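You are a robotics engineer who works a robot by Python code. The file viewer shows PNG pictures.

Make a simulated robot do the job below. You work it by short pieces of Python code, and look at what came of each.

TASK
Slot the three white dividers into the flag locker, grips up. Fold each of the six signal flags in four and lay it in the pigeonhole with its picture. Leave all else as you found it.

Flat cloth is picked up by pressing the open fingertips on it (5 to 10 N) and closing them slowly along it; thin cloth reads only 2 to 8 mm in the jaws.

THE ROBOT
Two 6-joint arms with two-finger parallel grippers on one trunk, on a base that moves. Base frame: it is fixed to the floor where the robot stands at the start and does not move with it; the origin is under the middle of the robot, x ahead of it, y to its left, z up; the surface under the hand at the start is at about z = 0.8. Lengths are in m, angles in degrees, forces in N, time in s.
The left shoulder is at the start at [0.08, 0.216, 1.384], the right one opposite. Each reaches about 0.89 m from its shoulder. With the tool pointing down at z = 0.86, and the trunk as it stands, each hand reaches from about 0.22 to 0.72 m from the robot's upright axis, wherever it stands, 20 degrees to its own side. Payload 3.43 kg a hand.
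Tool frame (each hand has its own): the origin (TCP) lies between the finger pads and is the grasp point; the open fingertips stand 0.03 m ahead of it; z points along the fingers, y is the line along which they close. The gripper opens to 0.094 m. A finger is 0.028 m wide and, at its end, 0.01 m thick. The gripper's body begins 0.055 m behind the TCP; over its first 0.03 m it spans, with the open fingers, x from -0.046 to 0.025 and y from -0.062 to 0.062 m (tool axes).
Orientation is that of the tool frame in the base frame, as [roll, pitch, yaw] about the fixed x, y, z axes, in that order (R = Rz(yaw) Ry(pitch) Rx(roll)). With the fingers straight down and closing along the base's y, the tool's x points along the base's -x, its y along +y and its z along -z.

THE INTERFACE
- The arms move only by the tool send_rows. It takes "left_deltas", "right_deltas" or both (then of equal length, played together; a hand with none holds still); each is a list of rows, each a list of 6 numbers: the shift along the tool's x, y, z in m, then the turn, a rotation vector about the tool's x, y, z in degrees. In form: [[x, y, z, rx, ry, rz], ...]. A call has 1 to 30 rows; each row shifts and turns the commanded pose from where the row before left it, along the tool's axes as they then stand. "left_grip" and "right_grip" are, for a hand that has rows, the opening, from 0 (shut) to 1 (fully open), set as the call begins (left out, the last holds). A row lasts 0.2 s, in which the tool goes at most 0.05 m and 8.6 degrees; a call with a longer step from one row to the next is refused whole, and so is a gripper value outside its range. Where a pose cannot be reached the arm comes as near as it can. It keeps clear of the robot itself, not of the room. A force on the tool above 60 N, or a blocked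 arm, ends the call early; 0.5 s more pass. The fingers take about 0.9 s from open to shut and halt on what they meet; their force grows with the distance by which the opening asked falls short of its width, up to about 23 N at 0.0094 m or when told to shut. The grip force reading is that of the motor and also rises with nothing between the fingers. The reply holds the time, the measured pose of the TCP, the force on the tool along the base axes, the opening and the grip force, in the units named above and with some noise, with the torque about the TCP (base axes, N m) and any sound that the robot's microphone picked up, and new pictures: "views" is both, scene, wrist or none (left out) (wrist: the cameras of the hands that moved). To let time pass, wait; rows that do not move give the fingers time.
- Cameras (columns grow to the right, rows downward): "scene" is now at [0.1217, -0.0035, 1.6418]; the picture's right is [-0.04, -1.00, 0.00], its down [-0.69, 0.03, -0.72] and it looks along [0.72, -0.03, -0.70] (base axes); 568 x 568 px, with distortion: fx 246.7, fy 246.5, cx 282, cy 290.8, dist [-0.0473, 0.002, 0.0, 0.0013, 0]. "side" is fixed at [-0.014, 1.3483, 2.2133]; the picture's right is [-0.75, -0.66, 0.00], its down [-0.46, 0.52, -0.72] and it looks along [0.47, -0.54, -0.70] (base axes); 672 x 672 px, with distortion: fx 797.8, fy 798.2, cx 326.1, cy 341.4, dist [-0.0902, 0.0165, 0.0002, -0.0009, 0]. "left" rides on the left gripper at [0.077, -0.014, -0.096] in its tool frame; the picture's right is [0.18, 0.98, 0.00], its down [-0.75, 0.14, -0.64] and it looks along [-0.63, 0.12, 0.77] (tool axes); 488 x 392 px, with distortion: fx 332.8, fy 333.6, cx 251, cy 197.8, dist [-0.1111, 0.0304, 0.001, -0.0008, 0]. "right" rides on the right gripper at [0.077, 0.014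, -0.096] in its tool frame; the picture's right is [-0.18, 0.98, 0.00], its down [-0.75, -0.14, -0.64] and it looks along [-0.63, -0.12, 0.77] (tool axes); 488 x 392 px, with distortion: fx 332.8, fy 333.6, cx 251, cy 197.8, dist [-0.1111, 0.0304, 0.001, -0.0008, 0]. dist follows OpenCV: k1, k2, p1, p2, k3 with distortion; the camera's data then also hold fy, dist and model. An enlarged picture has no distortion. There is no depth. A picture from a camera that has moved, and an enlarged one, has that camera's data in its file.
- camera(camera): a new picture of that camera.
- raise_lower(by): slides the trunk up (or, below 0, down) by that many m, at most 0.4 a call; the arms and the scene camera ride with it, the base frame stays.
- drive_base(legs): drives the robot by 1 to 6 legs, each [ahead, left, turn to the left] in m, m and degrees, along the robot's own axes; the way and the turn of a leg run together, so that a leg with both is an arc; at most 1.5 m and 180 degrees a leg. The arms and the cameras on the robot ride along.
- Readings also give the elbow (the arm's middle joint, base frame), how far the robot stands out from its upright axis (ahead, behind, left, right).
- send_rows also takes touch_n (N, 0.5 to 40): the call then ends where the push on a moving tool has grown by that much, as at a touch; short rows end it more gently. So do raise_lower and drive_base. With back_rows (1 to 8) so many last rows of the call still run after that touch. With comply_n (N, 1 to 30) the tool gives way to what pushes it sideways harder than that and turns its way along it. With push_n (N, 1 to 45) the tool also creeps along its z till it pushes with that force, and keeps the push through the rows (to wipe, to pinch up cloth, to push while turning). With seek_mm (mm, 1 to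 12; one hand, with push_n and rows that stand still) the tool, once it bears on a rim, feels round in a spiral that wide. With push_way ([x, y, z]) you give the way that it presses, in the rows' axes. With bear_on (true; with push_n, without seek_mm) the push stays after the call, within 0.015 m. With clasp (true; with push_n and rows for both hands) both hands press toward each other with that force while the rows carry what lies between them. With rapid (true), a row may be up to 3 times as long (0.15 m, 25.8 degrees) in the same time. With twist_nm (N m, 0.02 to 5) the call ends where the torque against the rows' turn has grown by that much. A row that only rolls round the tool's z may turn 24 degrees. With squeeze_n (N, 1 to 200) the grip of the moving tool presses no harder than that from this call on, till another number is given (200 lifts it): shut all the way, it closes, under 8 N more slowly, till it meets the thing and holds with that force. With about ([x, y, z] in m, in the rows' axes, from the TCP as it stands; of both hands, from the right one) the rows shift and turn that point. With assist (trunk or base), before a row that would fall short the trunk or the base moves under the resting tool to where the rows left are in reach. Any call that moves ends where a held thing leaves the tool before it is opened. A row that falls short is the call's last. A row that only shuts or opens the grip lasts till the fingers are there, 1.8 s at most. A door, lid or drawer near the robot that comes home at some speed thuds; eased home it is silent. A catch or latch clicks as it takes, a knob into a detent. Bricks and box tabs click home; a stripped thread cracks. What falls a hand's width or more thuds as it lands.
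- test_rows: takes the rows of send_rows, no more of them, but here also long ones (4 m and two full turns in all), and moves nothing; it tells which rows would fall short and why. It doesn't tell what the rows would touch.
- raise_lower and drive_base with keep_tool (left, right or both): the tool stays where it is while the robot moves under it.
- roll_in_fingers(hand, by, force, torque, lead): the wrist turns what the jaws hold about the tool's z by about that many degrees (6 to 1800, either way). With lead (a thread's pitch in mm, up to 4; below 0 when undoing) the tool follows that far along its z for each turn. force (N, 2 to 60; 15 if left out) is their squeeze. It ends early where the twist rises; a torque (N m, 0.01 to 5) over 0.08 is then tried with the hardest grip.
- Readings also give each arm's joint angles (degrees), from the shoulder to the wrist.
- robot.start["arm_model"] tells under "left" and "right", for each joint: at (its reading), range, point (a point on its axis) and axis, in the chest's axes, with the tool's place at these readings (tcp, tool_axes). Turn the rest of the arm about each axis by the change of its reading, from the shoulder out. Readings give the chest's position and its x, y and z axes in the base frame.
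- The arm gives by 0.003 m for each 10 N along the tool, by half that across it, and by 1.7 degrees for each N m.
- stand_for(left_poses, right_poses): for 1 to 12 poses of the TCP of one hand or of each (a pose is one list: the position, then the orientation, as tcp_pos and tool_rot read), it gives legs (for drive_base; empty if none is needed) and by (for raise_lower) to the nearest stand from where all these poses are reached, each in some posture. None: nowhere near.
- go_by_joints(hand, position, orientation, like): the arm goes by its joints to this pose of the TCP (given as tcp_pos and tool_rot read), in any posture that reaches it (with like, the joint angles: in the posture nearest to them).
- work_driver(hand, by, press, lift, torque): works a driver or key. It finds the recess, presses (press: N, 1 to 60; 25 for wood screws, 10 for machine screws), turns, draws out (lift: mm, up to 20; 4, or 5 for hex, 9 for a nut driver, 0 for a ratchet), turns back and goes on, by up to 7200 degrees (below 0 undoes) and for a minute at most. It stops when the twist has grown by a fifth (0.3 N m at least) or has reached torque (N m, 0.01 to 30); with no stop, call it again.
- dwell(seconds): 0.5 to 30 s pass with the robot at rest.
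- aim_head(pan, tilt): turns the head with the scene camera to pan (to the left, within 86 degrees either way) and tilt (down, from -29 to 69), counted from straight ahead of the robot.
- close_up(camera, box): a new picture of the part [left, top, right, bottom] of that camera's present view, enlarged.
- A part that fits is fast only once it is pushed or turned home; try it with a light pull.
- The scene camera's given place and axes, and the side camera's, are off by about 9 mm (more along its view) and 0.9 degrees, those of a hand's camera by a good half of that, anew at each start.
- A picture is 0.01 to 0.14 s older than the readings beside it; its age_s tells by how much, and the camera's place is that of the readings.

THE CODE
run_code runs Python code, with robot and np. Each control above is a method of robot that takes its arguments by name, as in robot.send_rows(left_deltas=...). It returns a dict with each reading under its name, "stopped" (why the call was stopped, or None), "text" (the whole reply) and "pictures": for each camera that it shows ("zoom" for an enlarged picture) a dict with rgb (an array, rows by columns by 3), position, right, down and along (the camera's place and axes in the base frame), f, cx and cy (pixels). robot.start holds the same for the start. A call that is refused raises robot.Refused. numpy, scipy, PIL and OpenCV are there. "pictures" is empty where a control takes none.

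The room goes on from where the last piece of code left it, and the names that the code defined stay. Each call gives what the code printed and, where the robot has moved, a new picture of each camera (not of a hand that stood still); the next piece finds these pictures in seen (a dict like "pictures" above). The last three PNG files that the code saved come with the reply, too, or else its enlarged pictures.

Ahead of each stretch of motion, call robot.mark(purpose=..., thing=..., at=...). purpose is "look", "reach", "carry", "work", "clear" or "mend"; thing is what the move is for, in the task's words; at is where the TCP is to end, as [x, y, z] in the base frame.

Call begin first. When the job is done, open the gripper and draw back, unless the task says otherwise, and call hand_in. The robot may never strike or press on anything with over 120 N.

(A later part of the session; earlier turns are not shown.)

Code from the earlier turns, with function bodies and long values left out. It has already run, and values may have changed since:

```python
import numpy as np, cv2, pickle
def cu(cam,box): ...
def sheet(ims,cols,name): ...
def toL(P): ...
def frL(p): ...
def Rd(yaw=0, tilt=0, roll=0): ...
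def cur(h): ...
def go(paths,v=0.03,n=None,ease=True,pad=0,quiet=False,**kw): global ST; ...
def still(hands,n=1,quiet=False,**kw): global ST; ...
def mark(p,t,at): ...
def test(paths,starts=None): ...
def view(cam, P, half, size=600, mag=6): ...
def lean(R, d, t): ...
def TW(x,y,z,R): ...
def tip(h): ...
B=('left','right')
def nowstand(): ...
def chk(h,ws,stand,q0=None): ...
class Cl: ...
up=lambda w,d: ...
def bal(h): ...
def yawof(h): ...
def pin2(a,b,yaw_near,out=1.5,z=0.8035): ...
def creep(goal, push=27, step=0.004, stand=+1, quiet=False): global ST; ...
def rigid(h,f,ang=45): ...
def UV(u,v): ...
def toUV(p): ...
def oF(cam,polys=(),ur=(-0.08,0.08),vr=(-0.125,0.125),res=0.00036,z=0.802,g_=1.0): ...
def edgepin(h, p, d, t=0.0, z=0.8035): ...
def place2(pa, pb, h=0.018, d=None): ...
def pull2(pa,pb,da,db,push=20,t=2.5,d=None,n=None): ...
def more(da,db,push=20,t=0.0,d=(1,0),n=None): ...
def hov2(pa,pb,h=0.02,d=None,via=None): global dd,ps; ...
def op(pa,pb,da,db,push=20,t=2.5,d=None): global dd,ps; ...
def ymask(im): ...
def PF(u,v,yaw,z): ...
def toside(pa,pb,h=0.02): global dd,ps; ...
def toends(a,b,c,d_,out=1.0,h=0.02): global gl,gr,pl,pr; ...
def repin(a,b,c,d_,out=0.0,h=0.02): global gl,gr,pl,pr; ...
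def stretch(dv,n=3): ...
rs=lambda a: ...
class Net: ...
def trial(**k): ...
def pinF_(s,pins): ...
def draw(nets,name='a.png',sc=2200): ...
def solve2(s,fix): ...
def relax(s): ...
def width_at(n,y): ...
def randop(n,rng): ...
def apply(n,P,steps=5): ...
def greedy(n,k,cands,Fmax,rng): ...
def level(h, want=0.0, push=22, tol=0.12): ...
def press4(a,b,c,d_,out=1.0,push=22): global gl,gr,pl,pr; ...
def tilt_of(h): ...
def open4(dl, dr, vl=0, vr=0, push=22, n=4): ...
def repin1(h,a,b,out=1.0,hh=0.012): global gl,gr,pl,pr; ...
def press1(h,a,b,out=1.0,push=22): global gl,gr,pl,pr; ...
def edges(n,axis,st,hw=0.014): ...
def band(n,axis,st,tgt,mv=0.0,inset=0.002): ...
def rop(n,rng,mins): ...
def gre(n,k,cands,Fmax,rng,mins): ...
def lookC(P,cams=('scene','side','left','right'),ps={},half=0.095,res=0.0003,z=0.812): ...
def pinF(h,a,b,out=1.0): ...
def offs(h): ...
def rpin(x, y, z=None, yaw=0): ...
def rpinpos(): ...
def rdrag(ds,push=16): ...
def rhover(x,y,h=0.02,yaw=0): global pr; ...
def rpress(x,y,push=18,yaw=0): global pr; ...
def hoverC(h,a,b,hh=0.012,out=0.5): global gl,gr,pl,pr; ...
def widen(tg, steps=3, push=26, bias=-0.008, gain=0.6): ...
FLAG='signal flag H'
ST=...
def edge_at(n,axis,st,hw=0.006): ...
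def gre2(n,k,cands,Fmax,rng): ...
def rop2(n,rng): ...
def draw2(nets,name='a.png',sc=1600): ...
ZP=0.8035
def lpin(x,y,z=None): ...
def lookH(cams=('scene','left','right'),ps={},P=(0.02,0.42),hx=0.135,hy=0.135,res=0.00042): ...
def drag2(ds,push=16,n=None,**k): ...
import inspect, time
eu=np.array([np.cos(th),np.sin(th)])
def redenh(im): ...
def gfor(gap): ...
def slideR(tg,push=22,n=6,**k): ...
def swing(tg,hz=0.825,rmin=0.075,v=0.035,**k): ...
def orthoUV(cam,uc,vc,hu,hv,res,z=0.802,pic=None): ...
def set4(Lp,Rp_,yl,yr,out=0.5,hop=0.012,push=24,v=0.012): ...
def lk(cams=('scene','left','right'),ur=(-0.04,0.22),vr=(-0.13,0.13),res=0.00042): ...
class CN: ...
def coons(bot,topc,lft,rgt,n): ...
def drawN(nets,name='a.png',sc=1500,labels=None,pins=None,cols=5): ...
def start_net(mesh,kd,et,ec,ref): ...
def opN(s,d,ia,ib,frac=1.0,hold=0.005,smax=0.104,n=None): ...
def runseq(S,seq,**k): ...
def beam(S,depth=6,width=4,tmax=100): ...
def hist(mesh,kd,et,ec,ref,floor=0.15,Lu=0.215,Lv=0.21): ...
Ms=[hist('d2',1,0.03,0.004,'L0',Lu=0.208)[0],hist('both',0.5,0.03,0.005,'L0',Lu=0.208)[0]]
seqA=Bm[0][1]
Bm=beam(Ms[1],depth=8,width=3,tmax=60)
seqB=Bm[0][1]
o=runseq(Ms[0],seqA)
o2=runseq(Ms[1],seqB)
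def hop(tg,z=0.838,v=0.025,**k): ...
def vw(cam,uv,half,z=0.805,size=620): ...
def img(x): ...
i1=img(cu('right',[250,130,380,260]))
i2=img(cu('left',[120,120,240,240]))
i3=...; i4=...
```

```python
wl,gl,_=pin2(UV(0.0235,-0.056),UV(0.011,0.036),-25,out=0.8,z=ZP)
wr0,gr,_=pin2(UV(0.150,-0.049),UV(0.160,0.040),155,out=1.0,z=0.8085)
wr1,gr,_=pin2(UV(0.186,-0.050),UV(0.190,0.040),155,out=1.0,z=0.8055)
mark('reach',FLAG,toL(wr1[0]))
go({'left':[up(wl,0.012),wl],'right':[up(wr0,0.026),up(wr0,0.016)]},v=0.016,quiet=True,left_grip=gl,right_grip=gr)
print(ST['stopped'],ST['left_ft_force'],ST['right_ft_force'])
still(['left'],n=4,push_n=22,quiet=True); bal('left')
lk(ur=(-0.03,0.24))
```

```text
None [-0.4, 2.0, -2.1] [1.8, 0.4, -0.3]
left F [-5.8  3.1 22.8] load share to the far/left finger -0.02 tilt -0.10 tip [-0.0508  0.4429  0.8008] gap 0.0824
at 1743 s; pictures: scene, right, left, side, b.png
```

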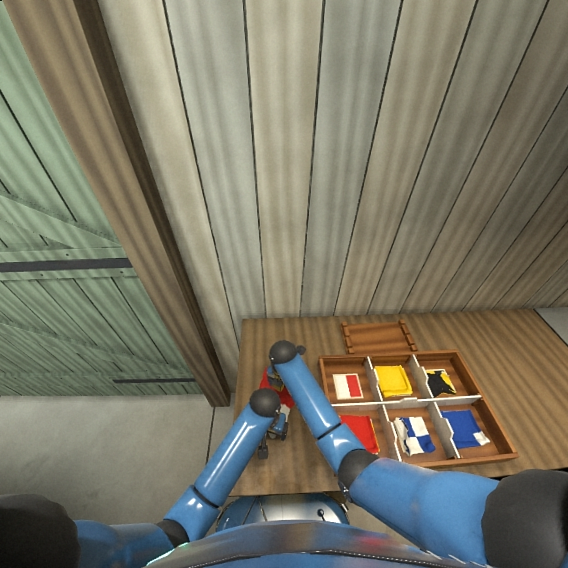

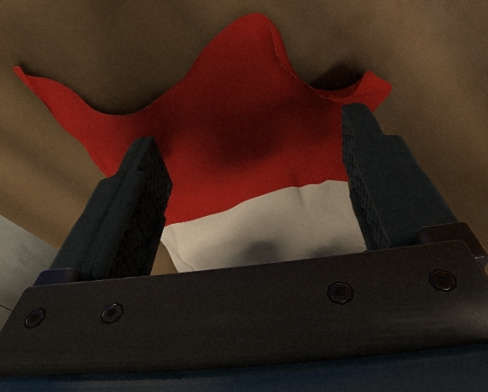

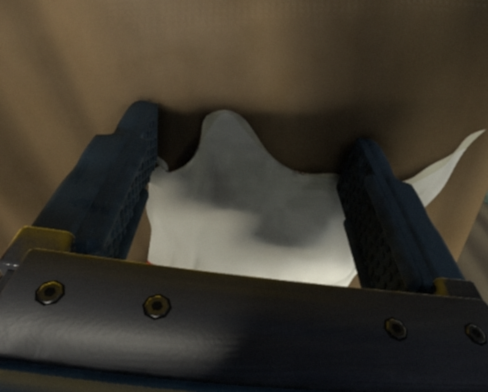

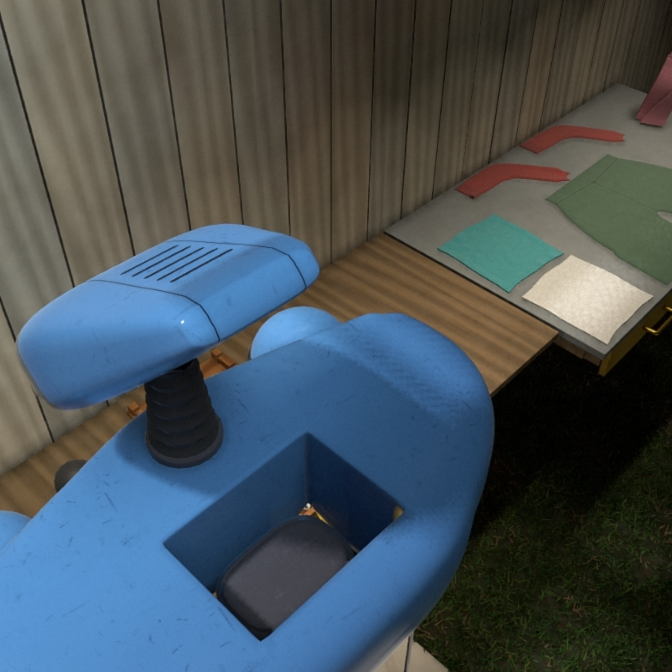

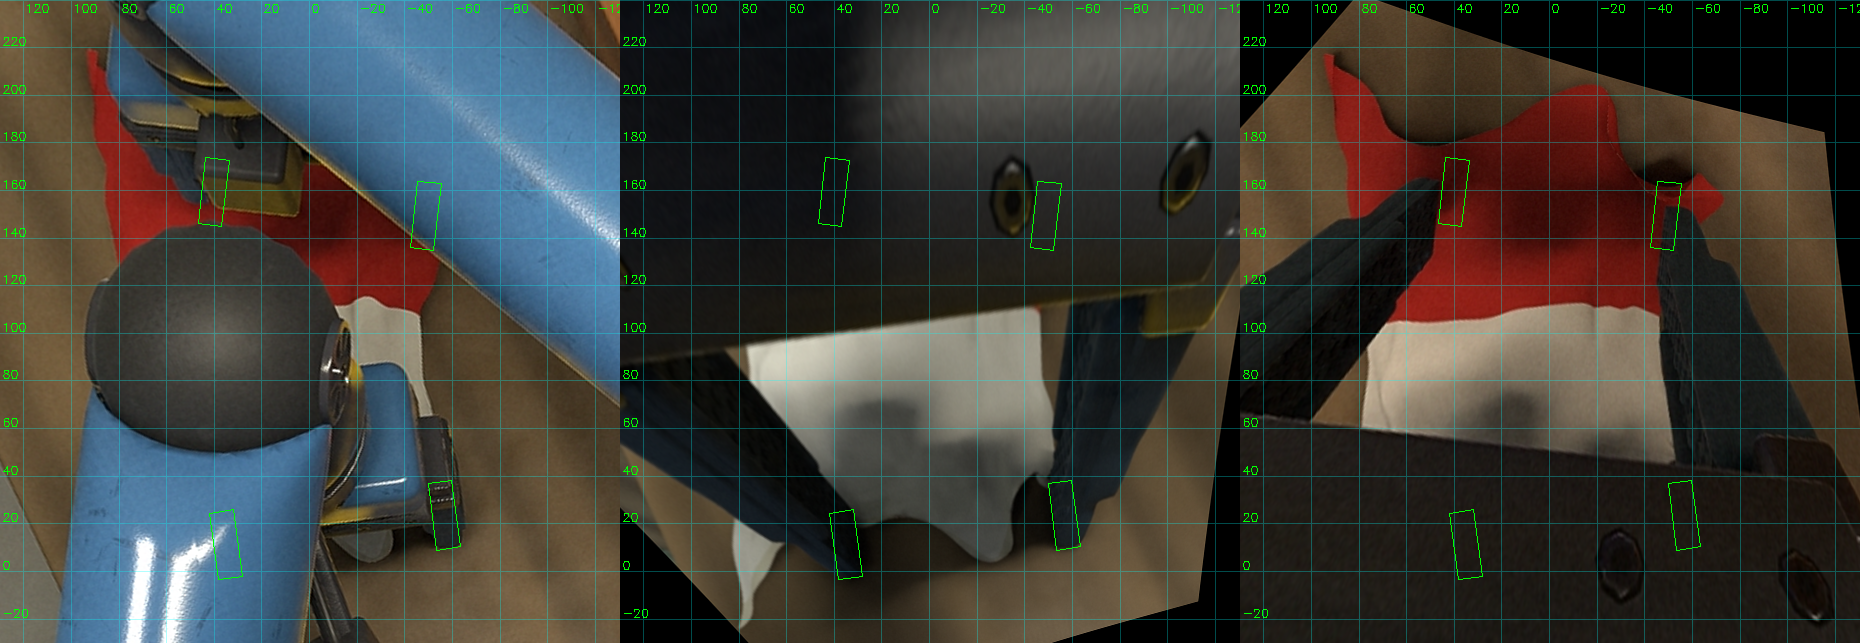

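```python
wr0b,_,_=pin2(UV(0.152,-0.049),UV(0.161,0.040),155,out=1.0,z=0.8085)
wr1,gr,_=pin2(UV(0.184,-0.050),UV(0.188,0.040),155,out=1.0,z=0.8058)
mark('reach',FLAG,toL(wr1[0]))
go({'right':[wr0b,wr1]},v=0.008,quiet=True)
print(ST['stopped'],ST['right_ft_force'],toUV(tip('right')),tip('right')[2])
lk(cams=('scene','right'),ur=(0.1,0.24),vr=(-0.11,0.11),res=0.00028)
```

```text
None [0.7, -0.5, -0.7] [ 0.1868 -0.0046] 0.8048057113729344
at 1746 s; pictures: scene, right, side, b.png
```

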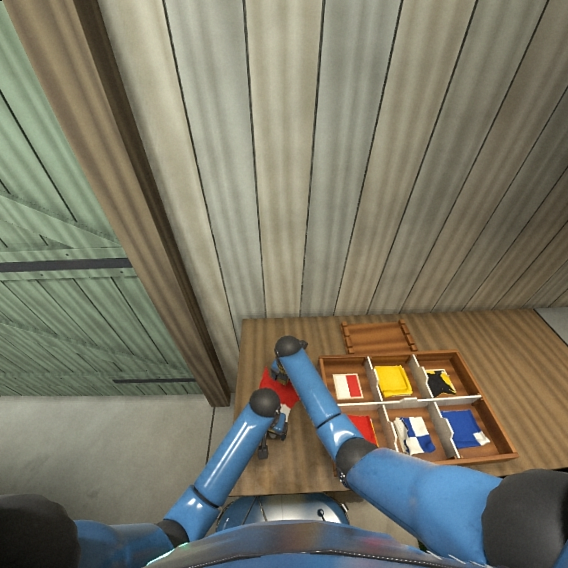

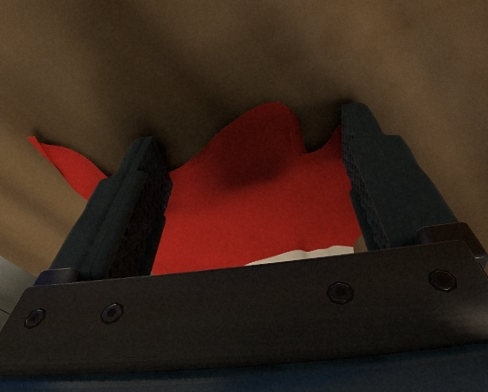

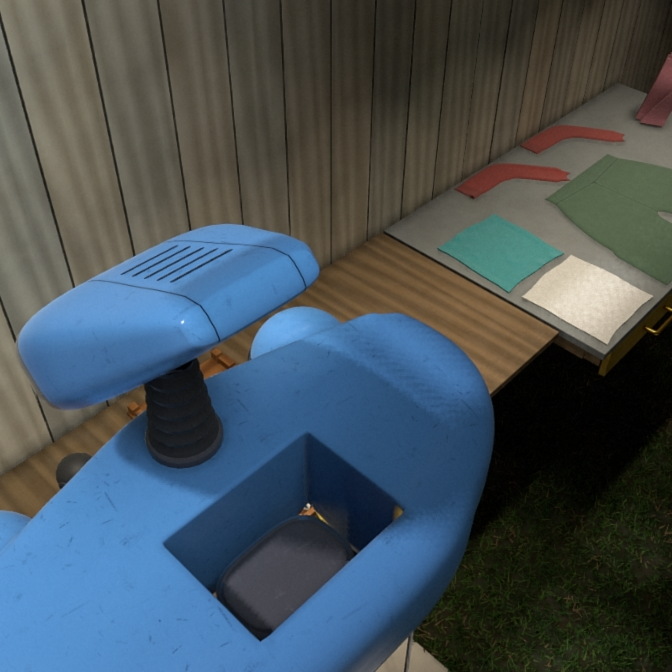

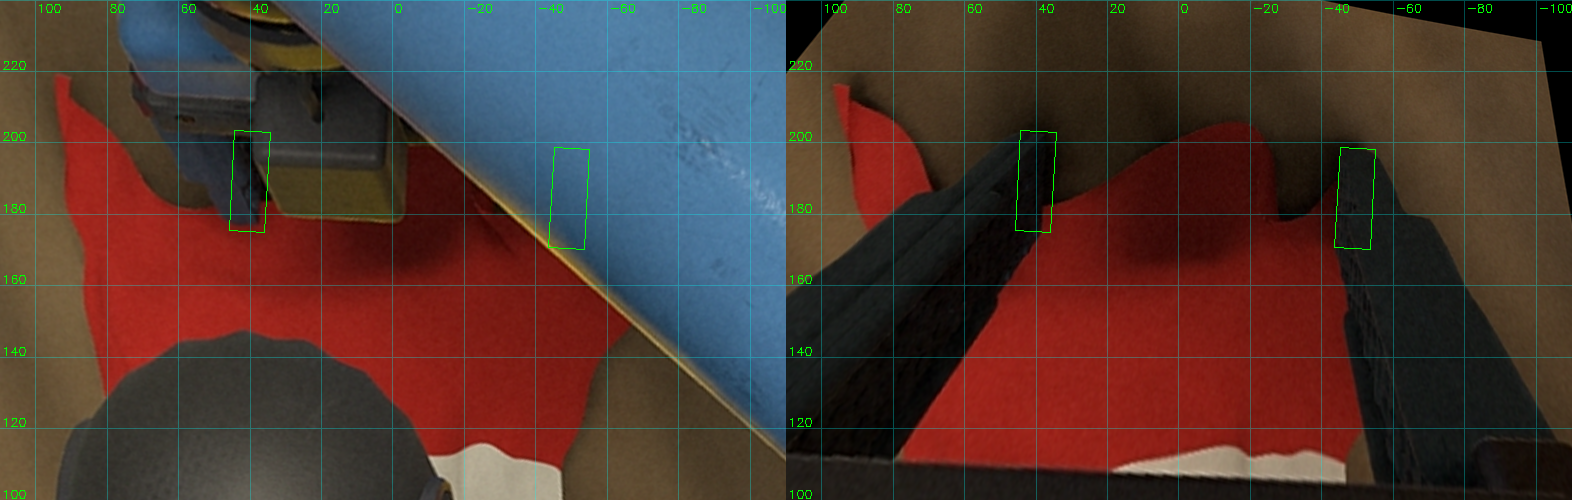

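```python
wr2,gr,_=pin2(UV(0.192,-0.050),UV(0.1875,0.040),155,out=1.0,z=0.8032)
mark('reach',FLAG,toL(wr2[0]))
go({'right':[wr2]},n=2,quiet=True)
still(B,n=4,push_n=27,quiet=True)
widen({'left':(0.009,0,-0.010),'right':(0.008,0,0.008)},steps=2,push=27,bias=0.0)
print([(toUV(tip(h)),yawof(h)) for h in B])
lk(ur=(-0.03,0.24))
```

```text
left F [ 5.5  1.7 25.5] off -0.000 tilt -0.00 [-0.0526  0.4416  0.8005] 0.087
right F [-3.1  4.  27. ] off -0.012 tilt -0.00 [0.1112 0.3749 0.8009] 0.0842
left F [ 6.   2.  25.9] off 0.008 tilt -0.10 [-0.0572  0.4416  0.8005] 0.0914
right F [-3.7  3.5 24.6] off -0.003 tilt -0.10 [0.1148 0.3712 0.8009] 0.088
[(array([ 0.0121, -0.0147]), np.float64(-17.386162226243485)), (array([ 0.1977, -0.0057]), np.float64(-201.68494060679356))]
at 1749 s; pictures: scene, right, left, side, b.png
```

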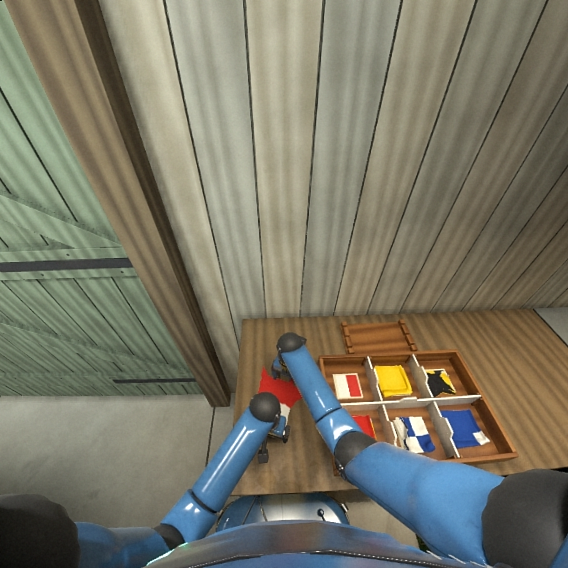

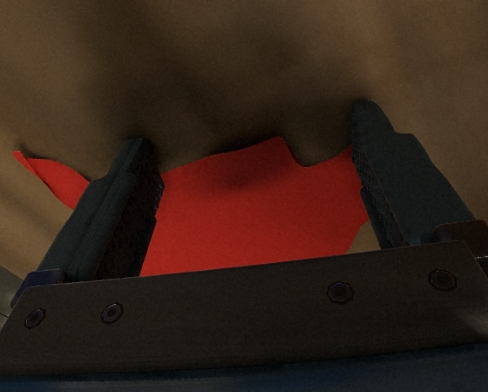

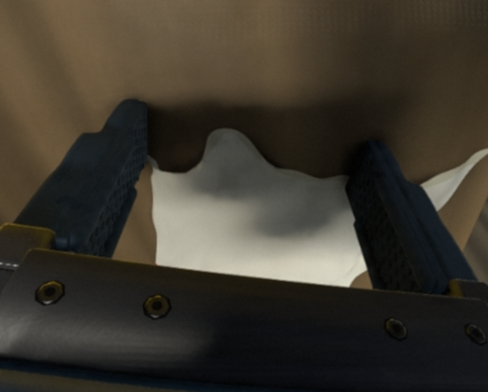

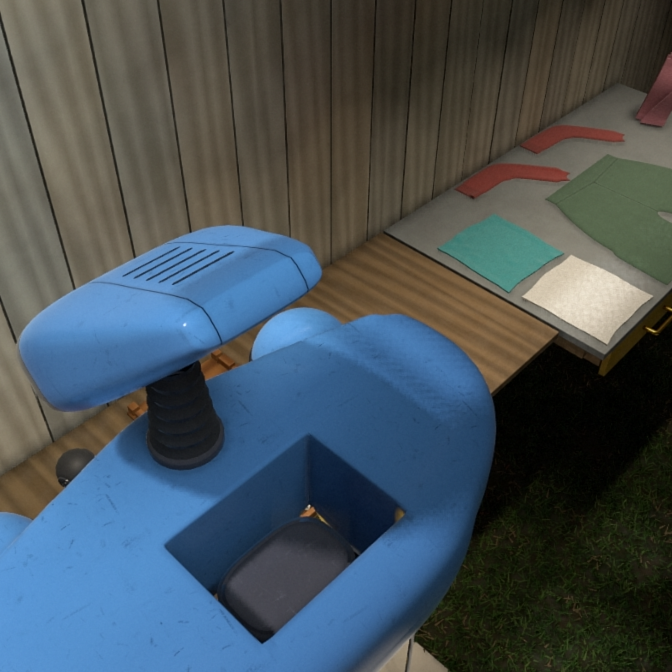

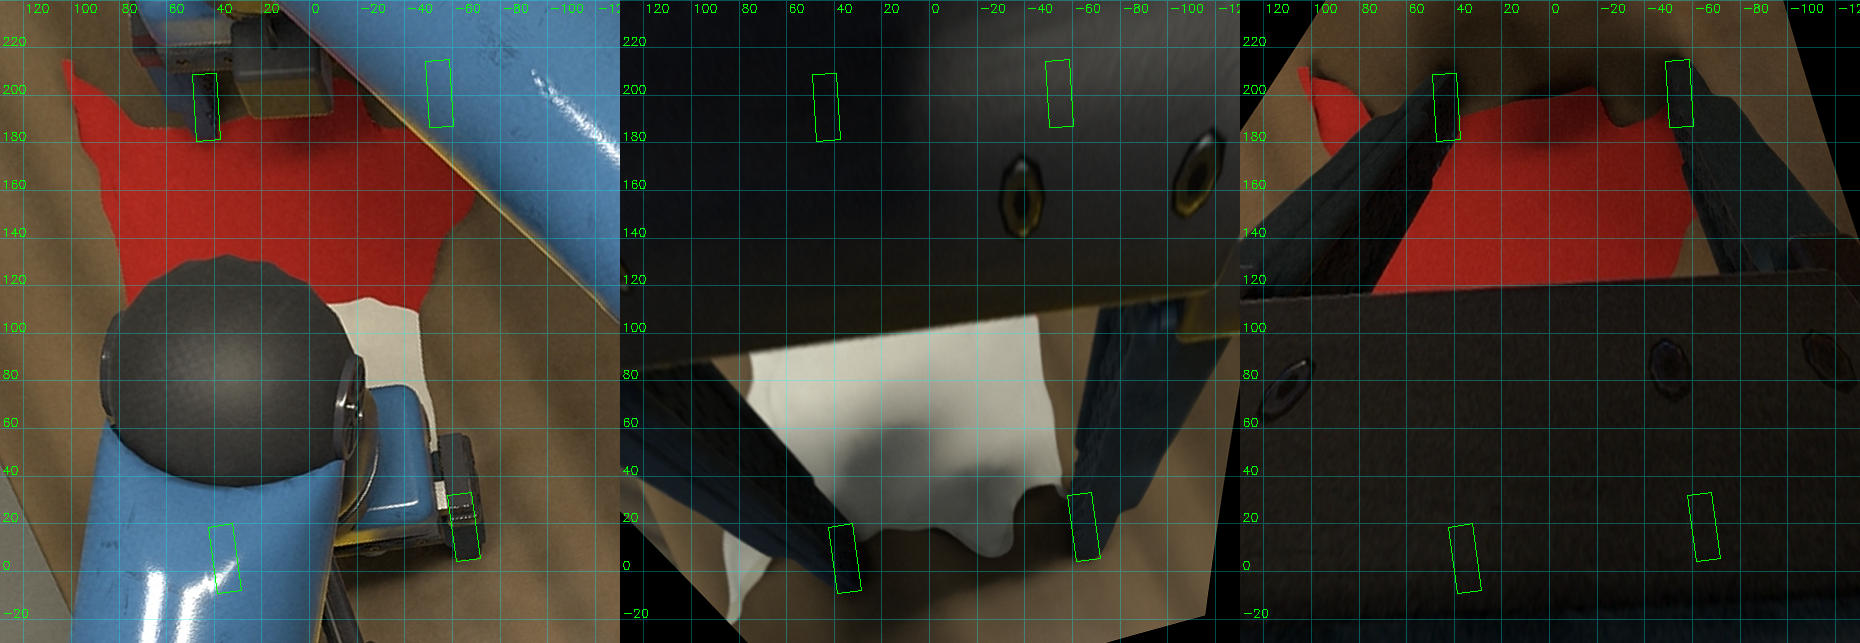

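```python
l=UV(-0.012,-0.0155); r_=UV(0.218,-0.009)
slideR({'left':(l[0],l[1],-9),'right':(r_[0],r_[1],0)},push=27,n=7,left_grip=1.0,right_grip=1.0)
print([(toUV(tip(h)),yawof(h)) for h in B])
lk(ur=(-0.03,0.24))
```

```text
left F [ 8.4 -3.8 25.8] load share to the far/left finger 0.25 tilt -0.10 tip [-0.0797  0.4493  0.8004] gap 0.092
right F [-5.7  4.6 25.6] load share to the far/left finger 0.04 tilt -0.10 tip [0.1306 0.3606 0.8009] gap 0.094
[(array([-0.0115, -0.0172]), np.float64(-26.08686017754188)), (array([ 0.2166, -0.0086]), np.float64(-201.48441701306876))]
at 1751 s; pictures: scene, right, left, side, b.png
```

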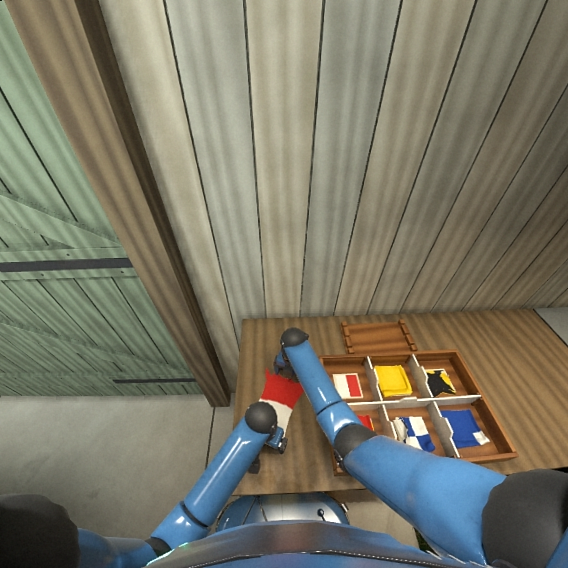

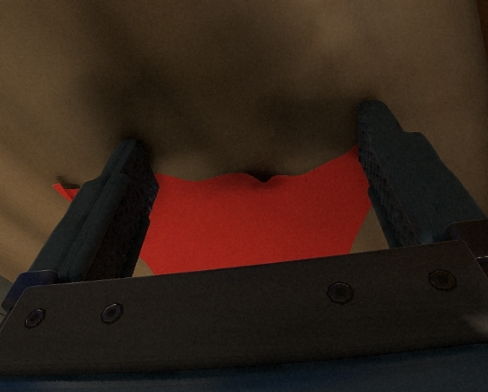

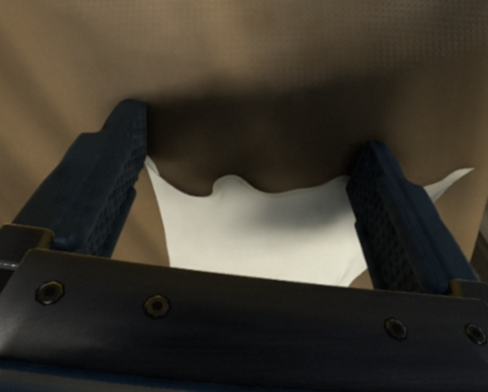

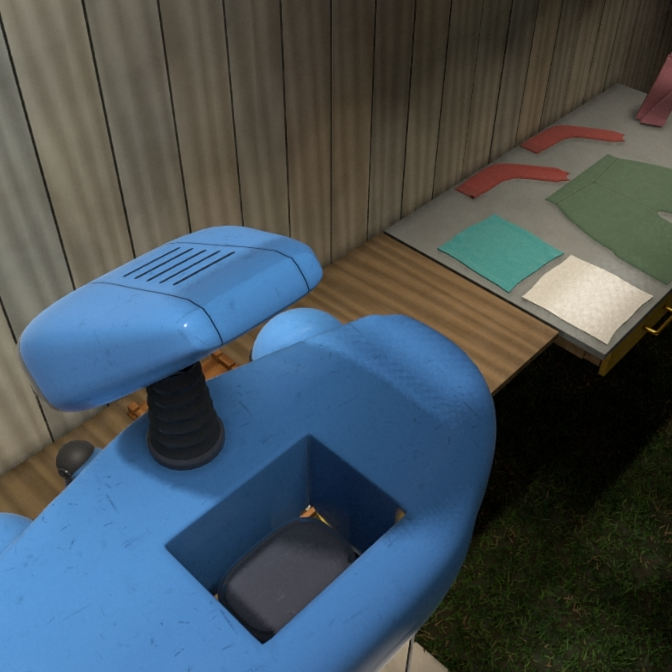

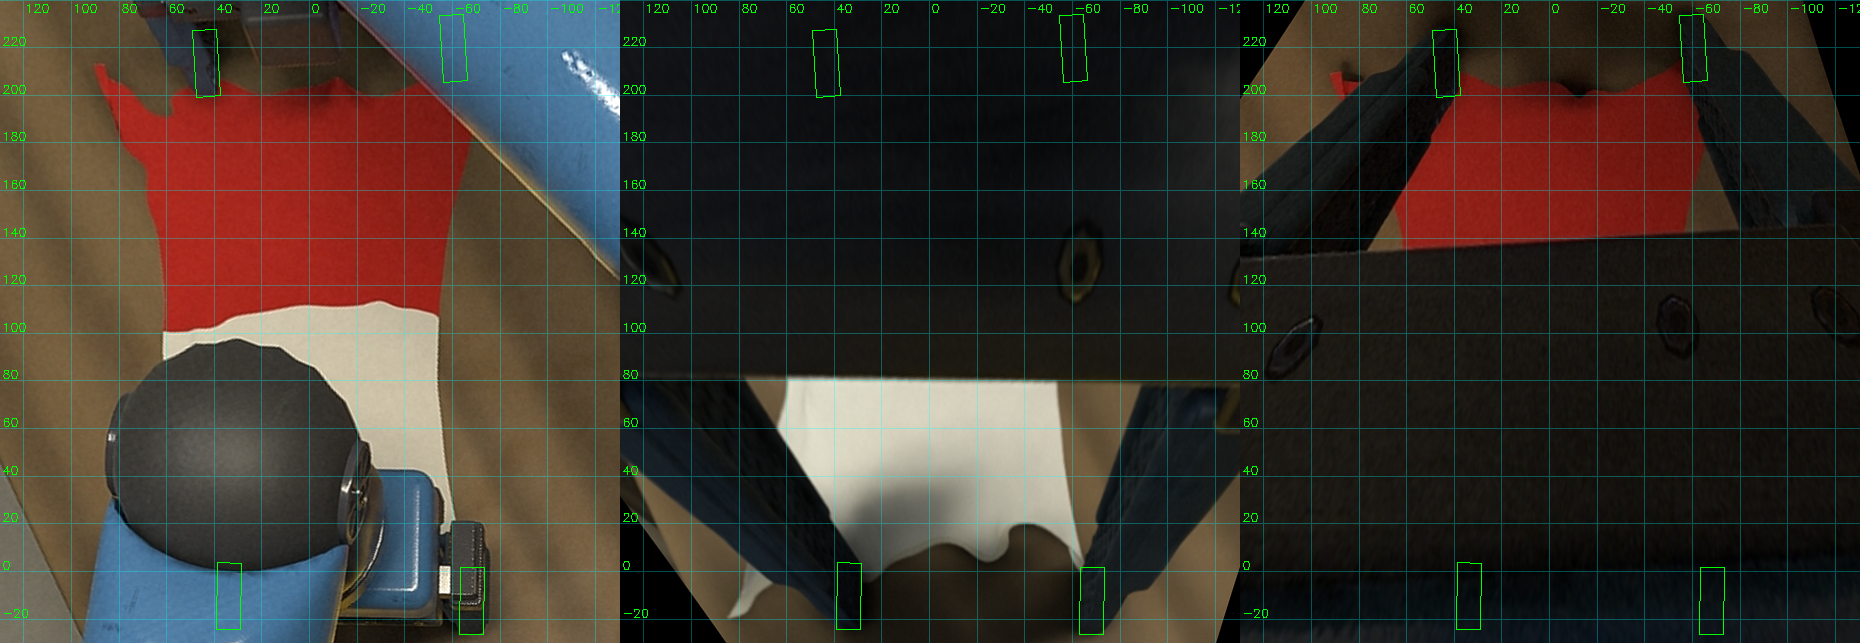

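```python
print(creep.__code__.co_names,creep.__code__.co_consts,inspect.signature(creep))
def snap(cam='scene',ur=(-0.03,0.24),vr=(-0.13,0.13),res=0.00042): return oF(cam,polys=(),ur=ur,vr=vr,res=res)
i0=snap()
r=robot.dwell(seconds=20); print({k:r[k] for k in r if 'force' in k})
i1=snap()
sheet([i0,i1,np.clip(np.abs(i0.astype(int)-i1.astype(int))*3,0,255).astype(np.uint8)],3,'a.png')
```

```text
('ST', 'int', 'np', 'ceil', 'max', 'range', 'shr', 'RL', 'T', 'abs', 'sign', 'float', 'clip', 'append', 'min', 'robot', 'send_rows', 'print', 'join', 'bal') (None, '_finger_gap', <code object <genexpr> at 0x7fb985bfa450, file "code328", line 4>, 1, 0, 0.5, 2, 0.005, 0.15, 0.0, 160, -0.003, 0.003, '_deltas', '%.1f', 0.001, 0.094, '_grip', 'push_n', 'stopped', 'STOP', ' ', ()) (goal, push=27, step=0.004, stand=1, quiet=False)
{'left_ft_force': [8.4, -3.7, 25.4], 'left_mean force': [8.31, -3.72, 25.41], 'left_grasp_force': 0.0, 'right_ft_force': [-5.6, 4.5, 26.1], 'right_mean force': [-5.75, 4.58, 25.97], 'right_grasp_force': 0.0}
at 1771 s; pictures: scene, side, a.png
```

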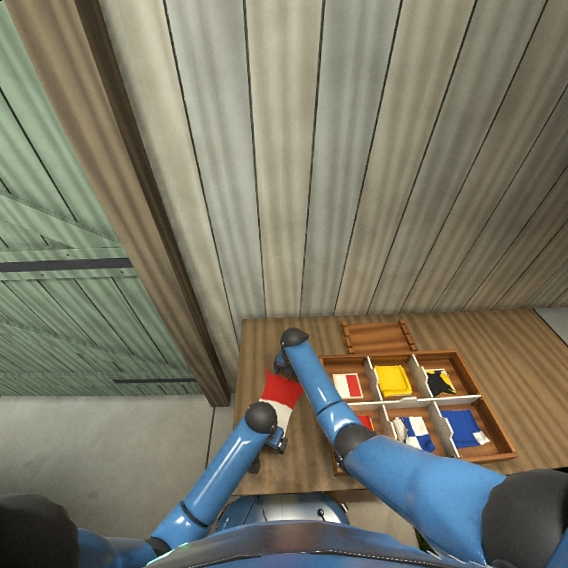

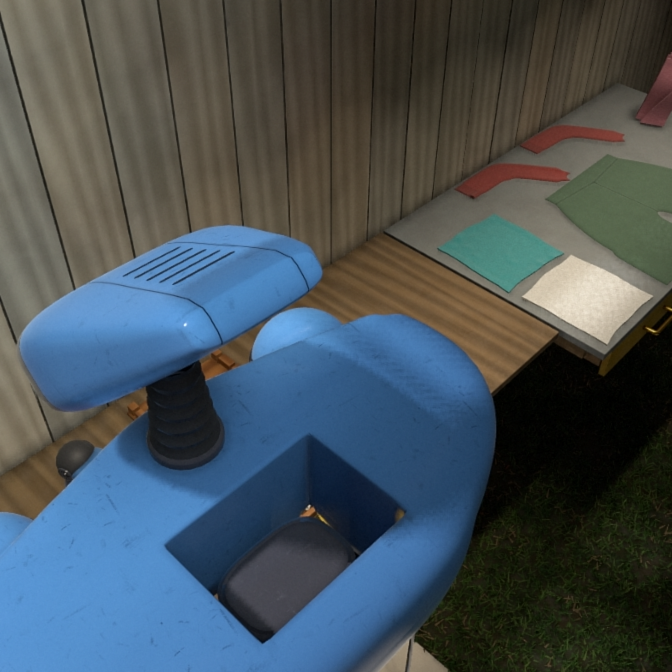

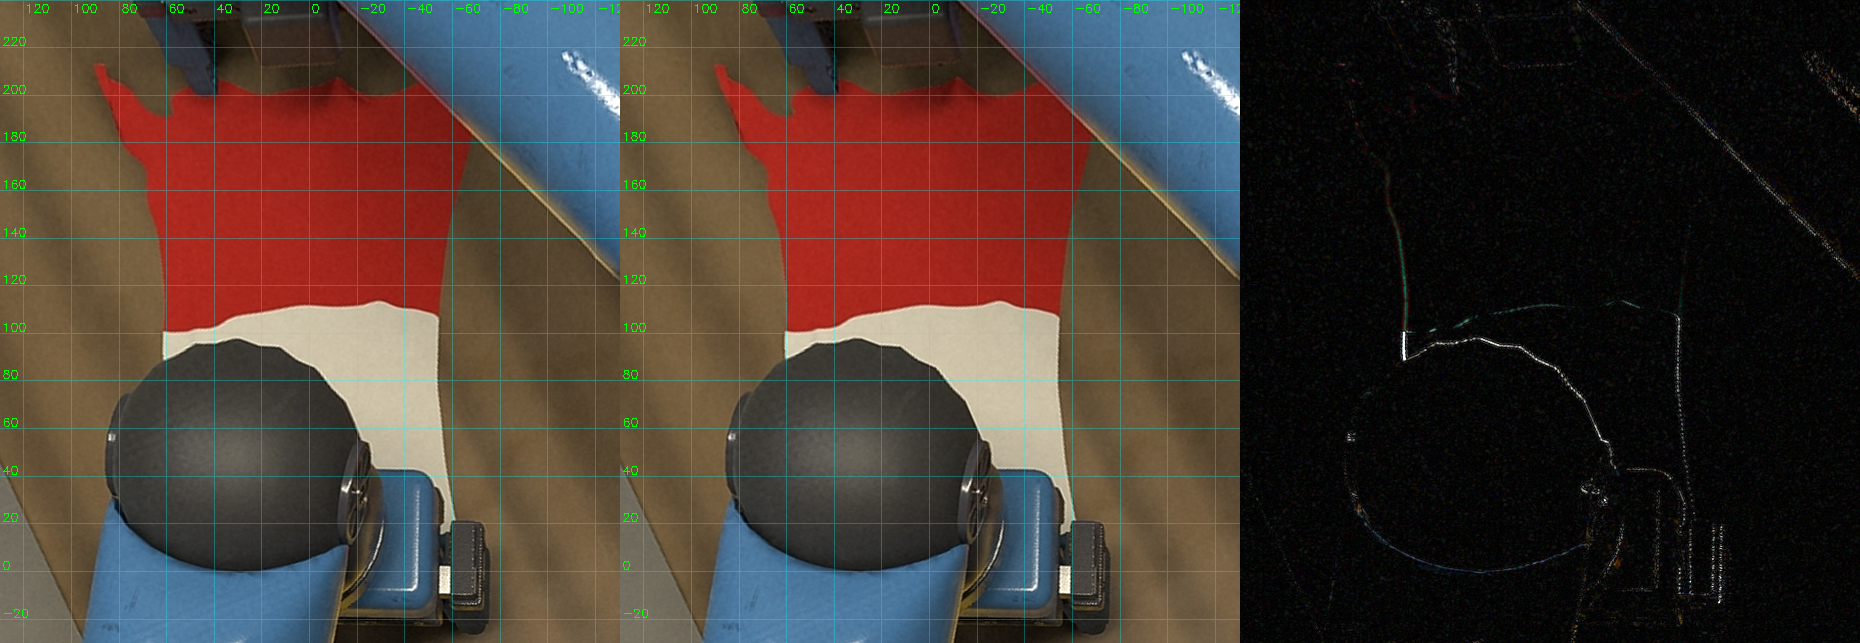

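```python
a=UV(0.099,0.062); b=UV(0.105,-0.056)
P=swing({'left':(a[0],a[1],-112,0.836),'right':(b[0],b[1],68,0.836)},hz=0.846,rmin=0.08)
mark('reach',FLAG,(a[0],a[1],0.85))
go(P,v=0.03,quiet=True,left_grip=gfor(0.03),right_grip=gfor(0.03))
print(ST['stopped'],[ (toUV(tip(h)),round(tip(h)[2],3),round(yawof(h),1)) for h in B])
lk(ur=(-0.03,0.24))
```

```text
None [(array([0.0958, 0.0637]), np.float64(0.817), np.float64(-112.1)), (array([ 0.1064, -0.0584]), np.float64(0.823), np.float64(67.5))]
at 1776 s; pictures: scene, right, left, side, b.png
```

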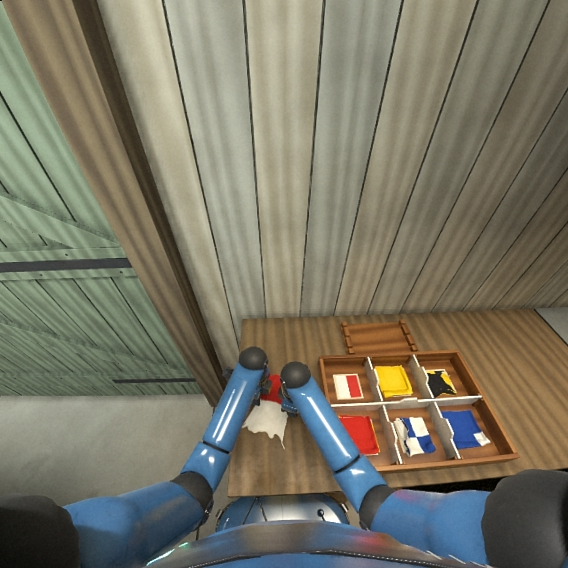

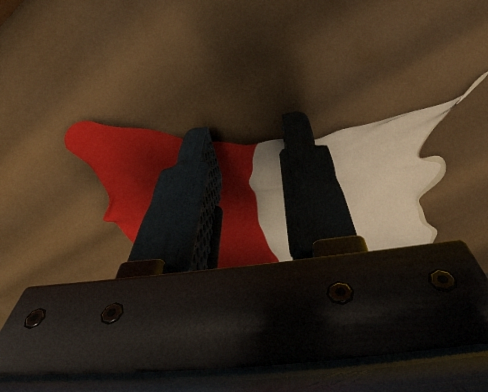

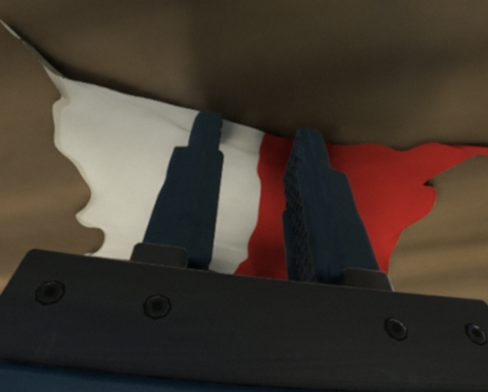

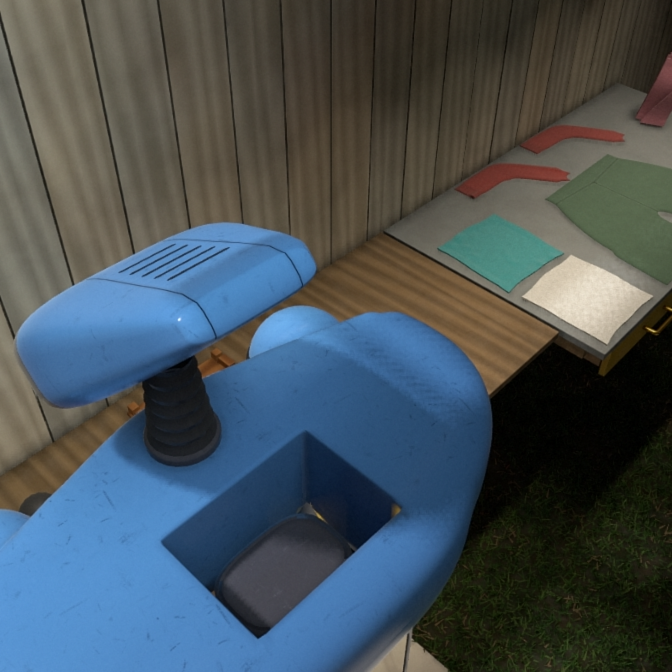

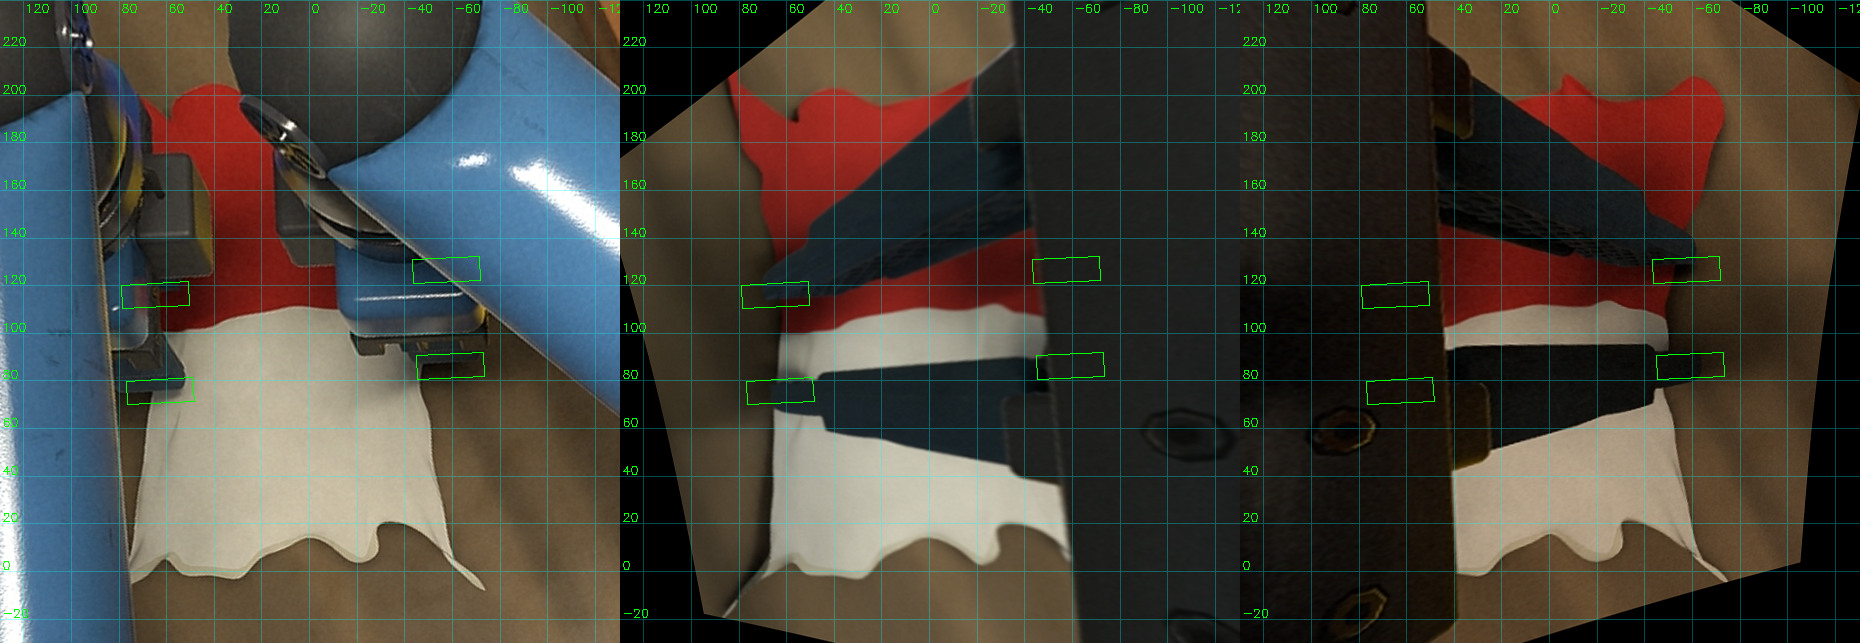

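```python
a=UV(0.100,0.0575); b=UV(0.105,-0.0455)
wl=TW(a[0],a[1],ZP,Rd(-112)); wr=TW(b[0],b[1],ZP,Rd(68))
mark('reach',FLAG,toL(wl[0]))
go({'left':[up(wl,0.009),wl],'right':[up(wr,0.009),wr]},v=0.008,quiet=True)
still(B,n=4,push_n=10,quiet=True)
for h in B: bal(h)
mark('work',FLAG,toL(wl[0]))
still(B,n=9,push_n=10,squeeze_n=7.5,left_grip=0,right_grip=0,quiet=True)
print([(ST[h+'_finger_gap'],ST[h+'_grasp_force'],ST[h+'_ft_force']) for h in B])
lk(ur=(-0.03,0.24))
```

```text
left F [ 1.7  3.7 12.2] load share to the far/left finger -0.24 tilt 0.00 tip [0.0529 0.4699 0.8008] gap 0.0304
right F [ 1.1 -0.7 10.5] load share to the far/left finger -1.28 tilt 0.10 tip [0.0139 0.3743 0.8009] gap 0.03
[(0.0016, 12.9, [1.2, 3.3, 10.9]), (0.0018, 7.7, [0.9, 0.8, 9.3])]
at 1783 s; pictures: scene, right, left, side, b.png
```

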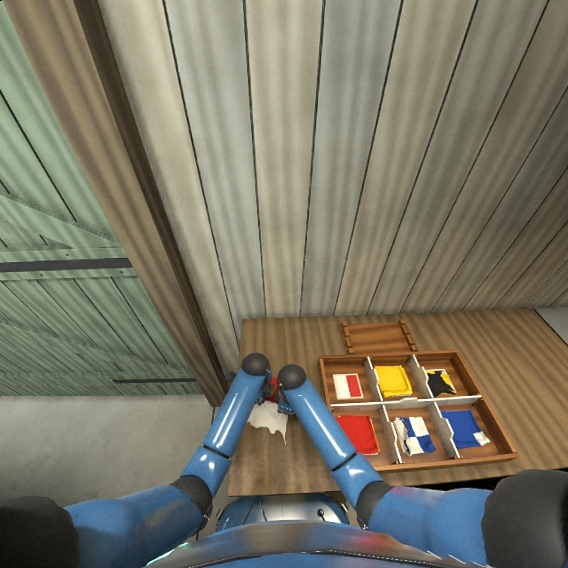

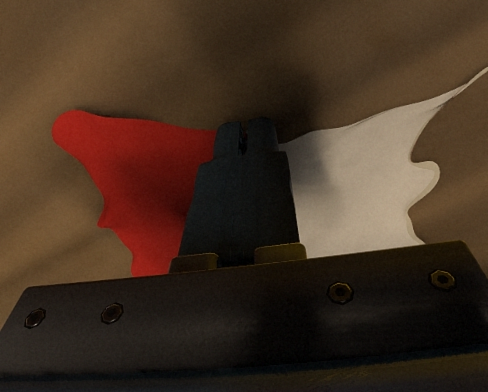

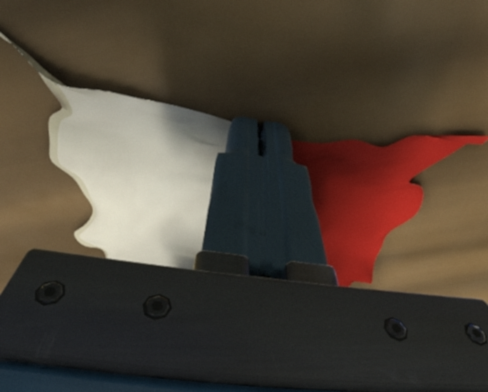

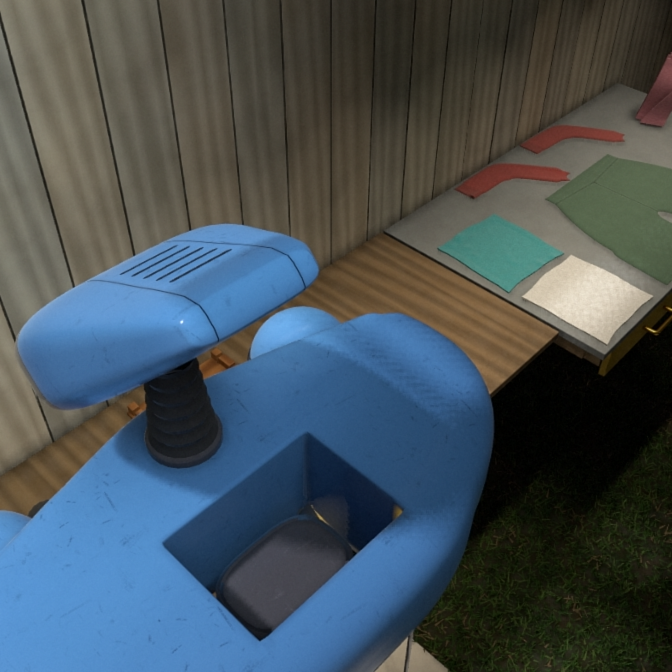

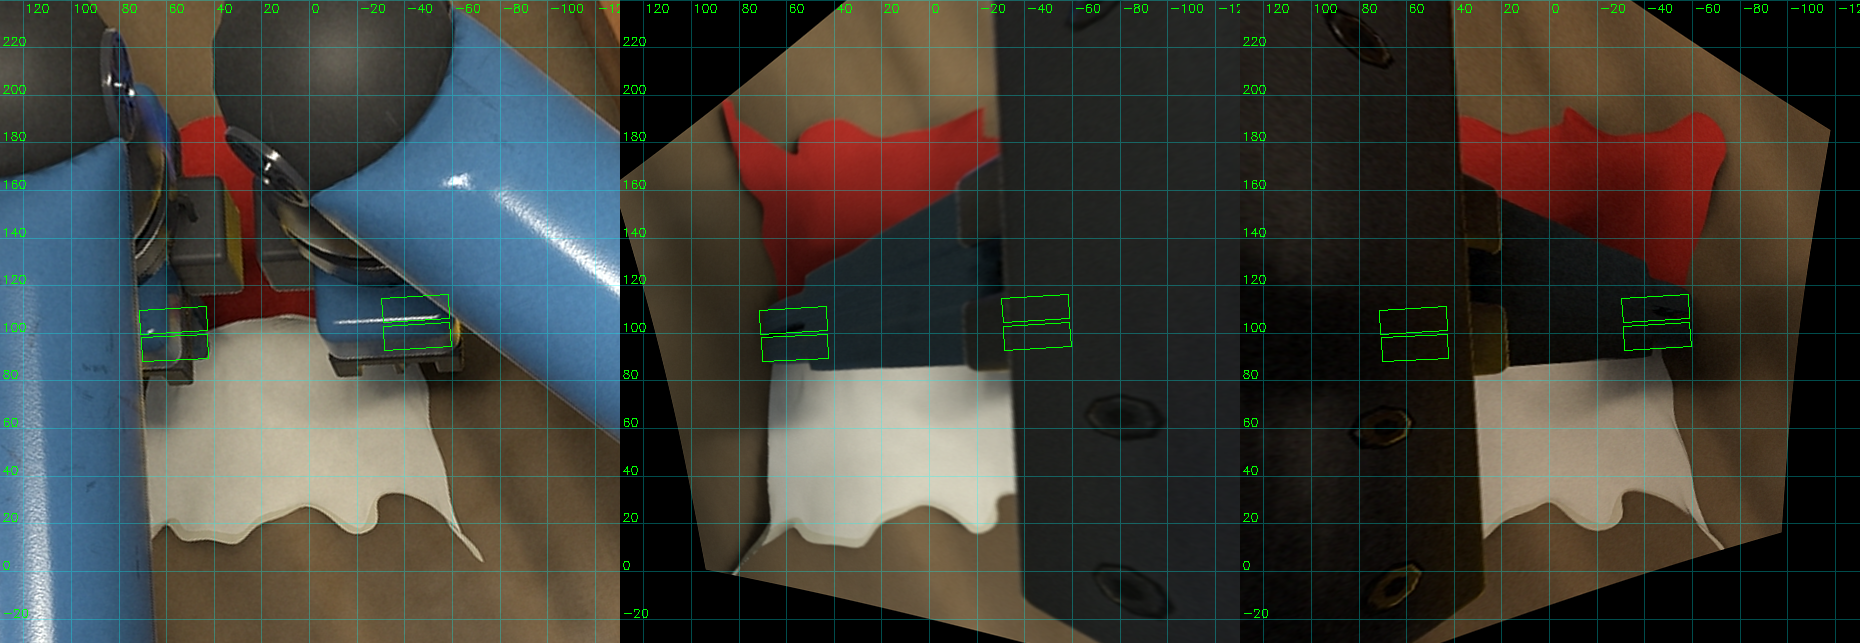

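```python
E3=np.array([eu[0],eu[1],0.0])
def foldpath(h,prof,dv=0.0):
    t=toUV(tip(h)); R0=Rd(-112 if h=='left' else 68); ws=[]
    for (u,z,ln) in prof:
        c=UV(u+(t[0]-0.1025),t[1]+dv); ws.append(TW(c[0],c[1],z,lean(R0,E3,ln) if ln else R0))
    return ws
liftp=[(0.1025,0.83,0),(0.11,0.875,0),(0.135,0.915,0),(0.172,0.925,0)]
layp=[(0.158,0.897,7),(0.122,0.866,18),(0.084,0.831,30),(0.060,0.811,36)]
r=test({h:foldpath(h,liftp+layp,0.002 if h=='left' else -0.002) for h in B})
for h in B: chk(h,foldpath(h,layp[-2:]),nowstand())
```

```text
right hand would fall short: row 4 (row 4: joint 5 at its end (1 is at the shoulder); short by 0.01 m and 0.0 degrees; another posture of the arm reaches the last pose; with assist the robot looks for a place from which the rows are in reach)
left [0.022 0.484 0.857] J [-22. -15. 111.   2. -66. -90.] err 0.000 0.0 elbow [-0.37  0.65  1.04]
left [-0.002  0.495  0.835] J [-21. -22. 110.   3. -53. -92.] err 0.000 0.0 elbow [-0.41  0.66  1.05]
right [-0.017  0.389  0.857] J [-49.  -7. 104. -29. -88. -20.] err 0.000 0.0 elbow [-0.32  0.19  1.03]
right [-0.041  0.4    0.835] J [-57.  -8.  99. -36. -86. -10.] err 0.000 0.0 elbow [-0.32  0.18  1.03]
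at 1783 s; pictures: scene, side
```

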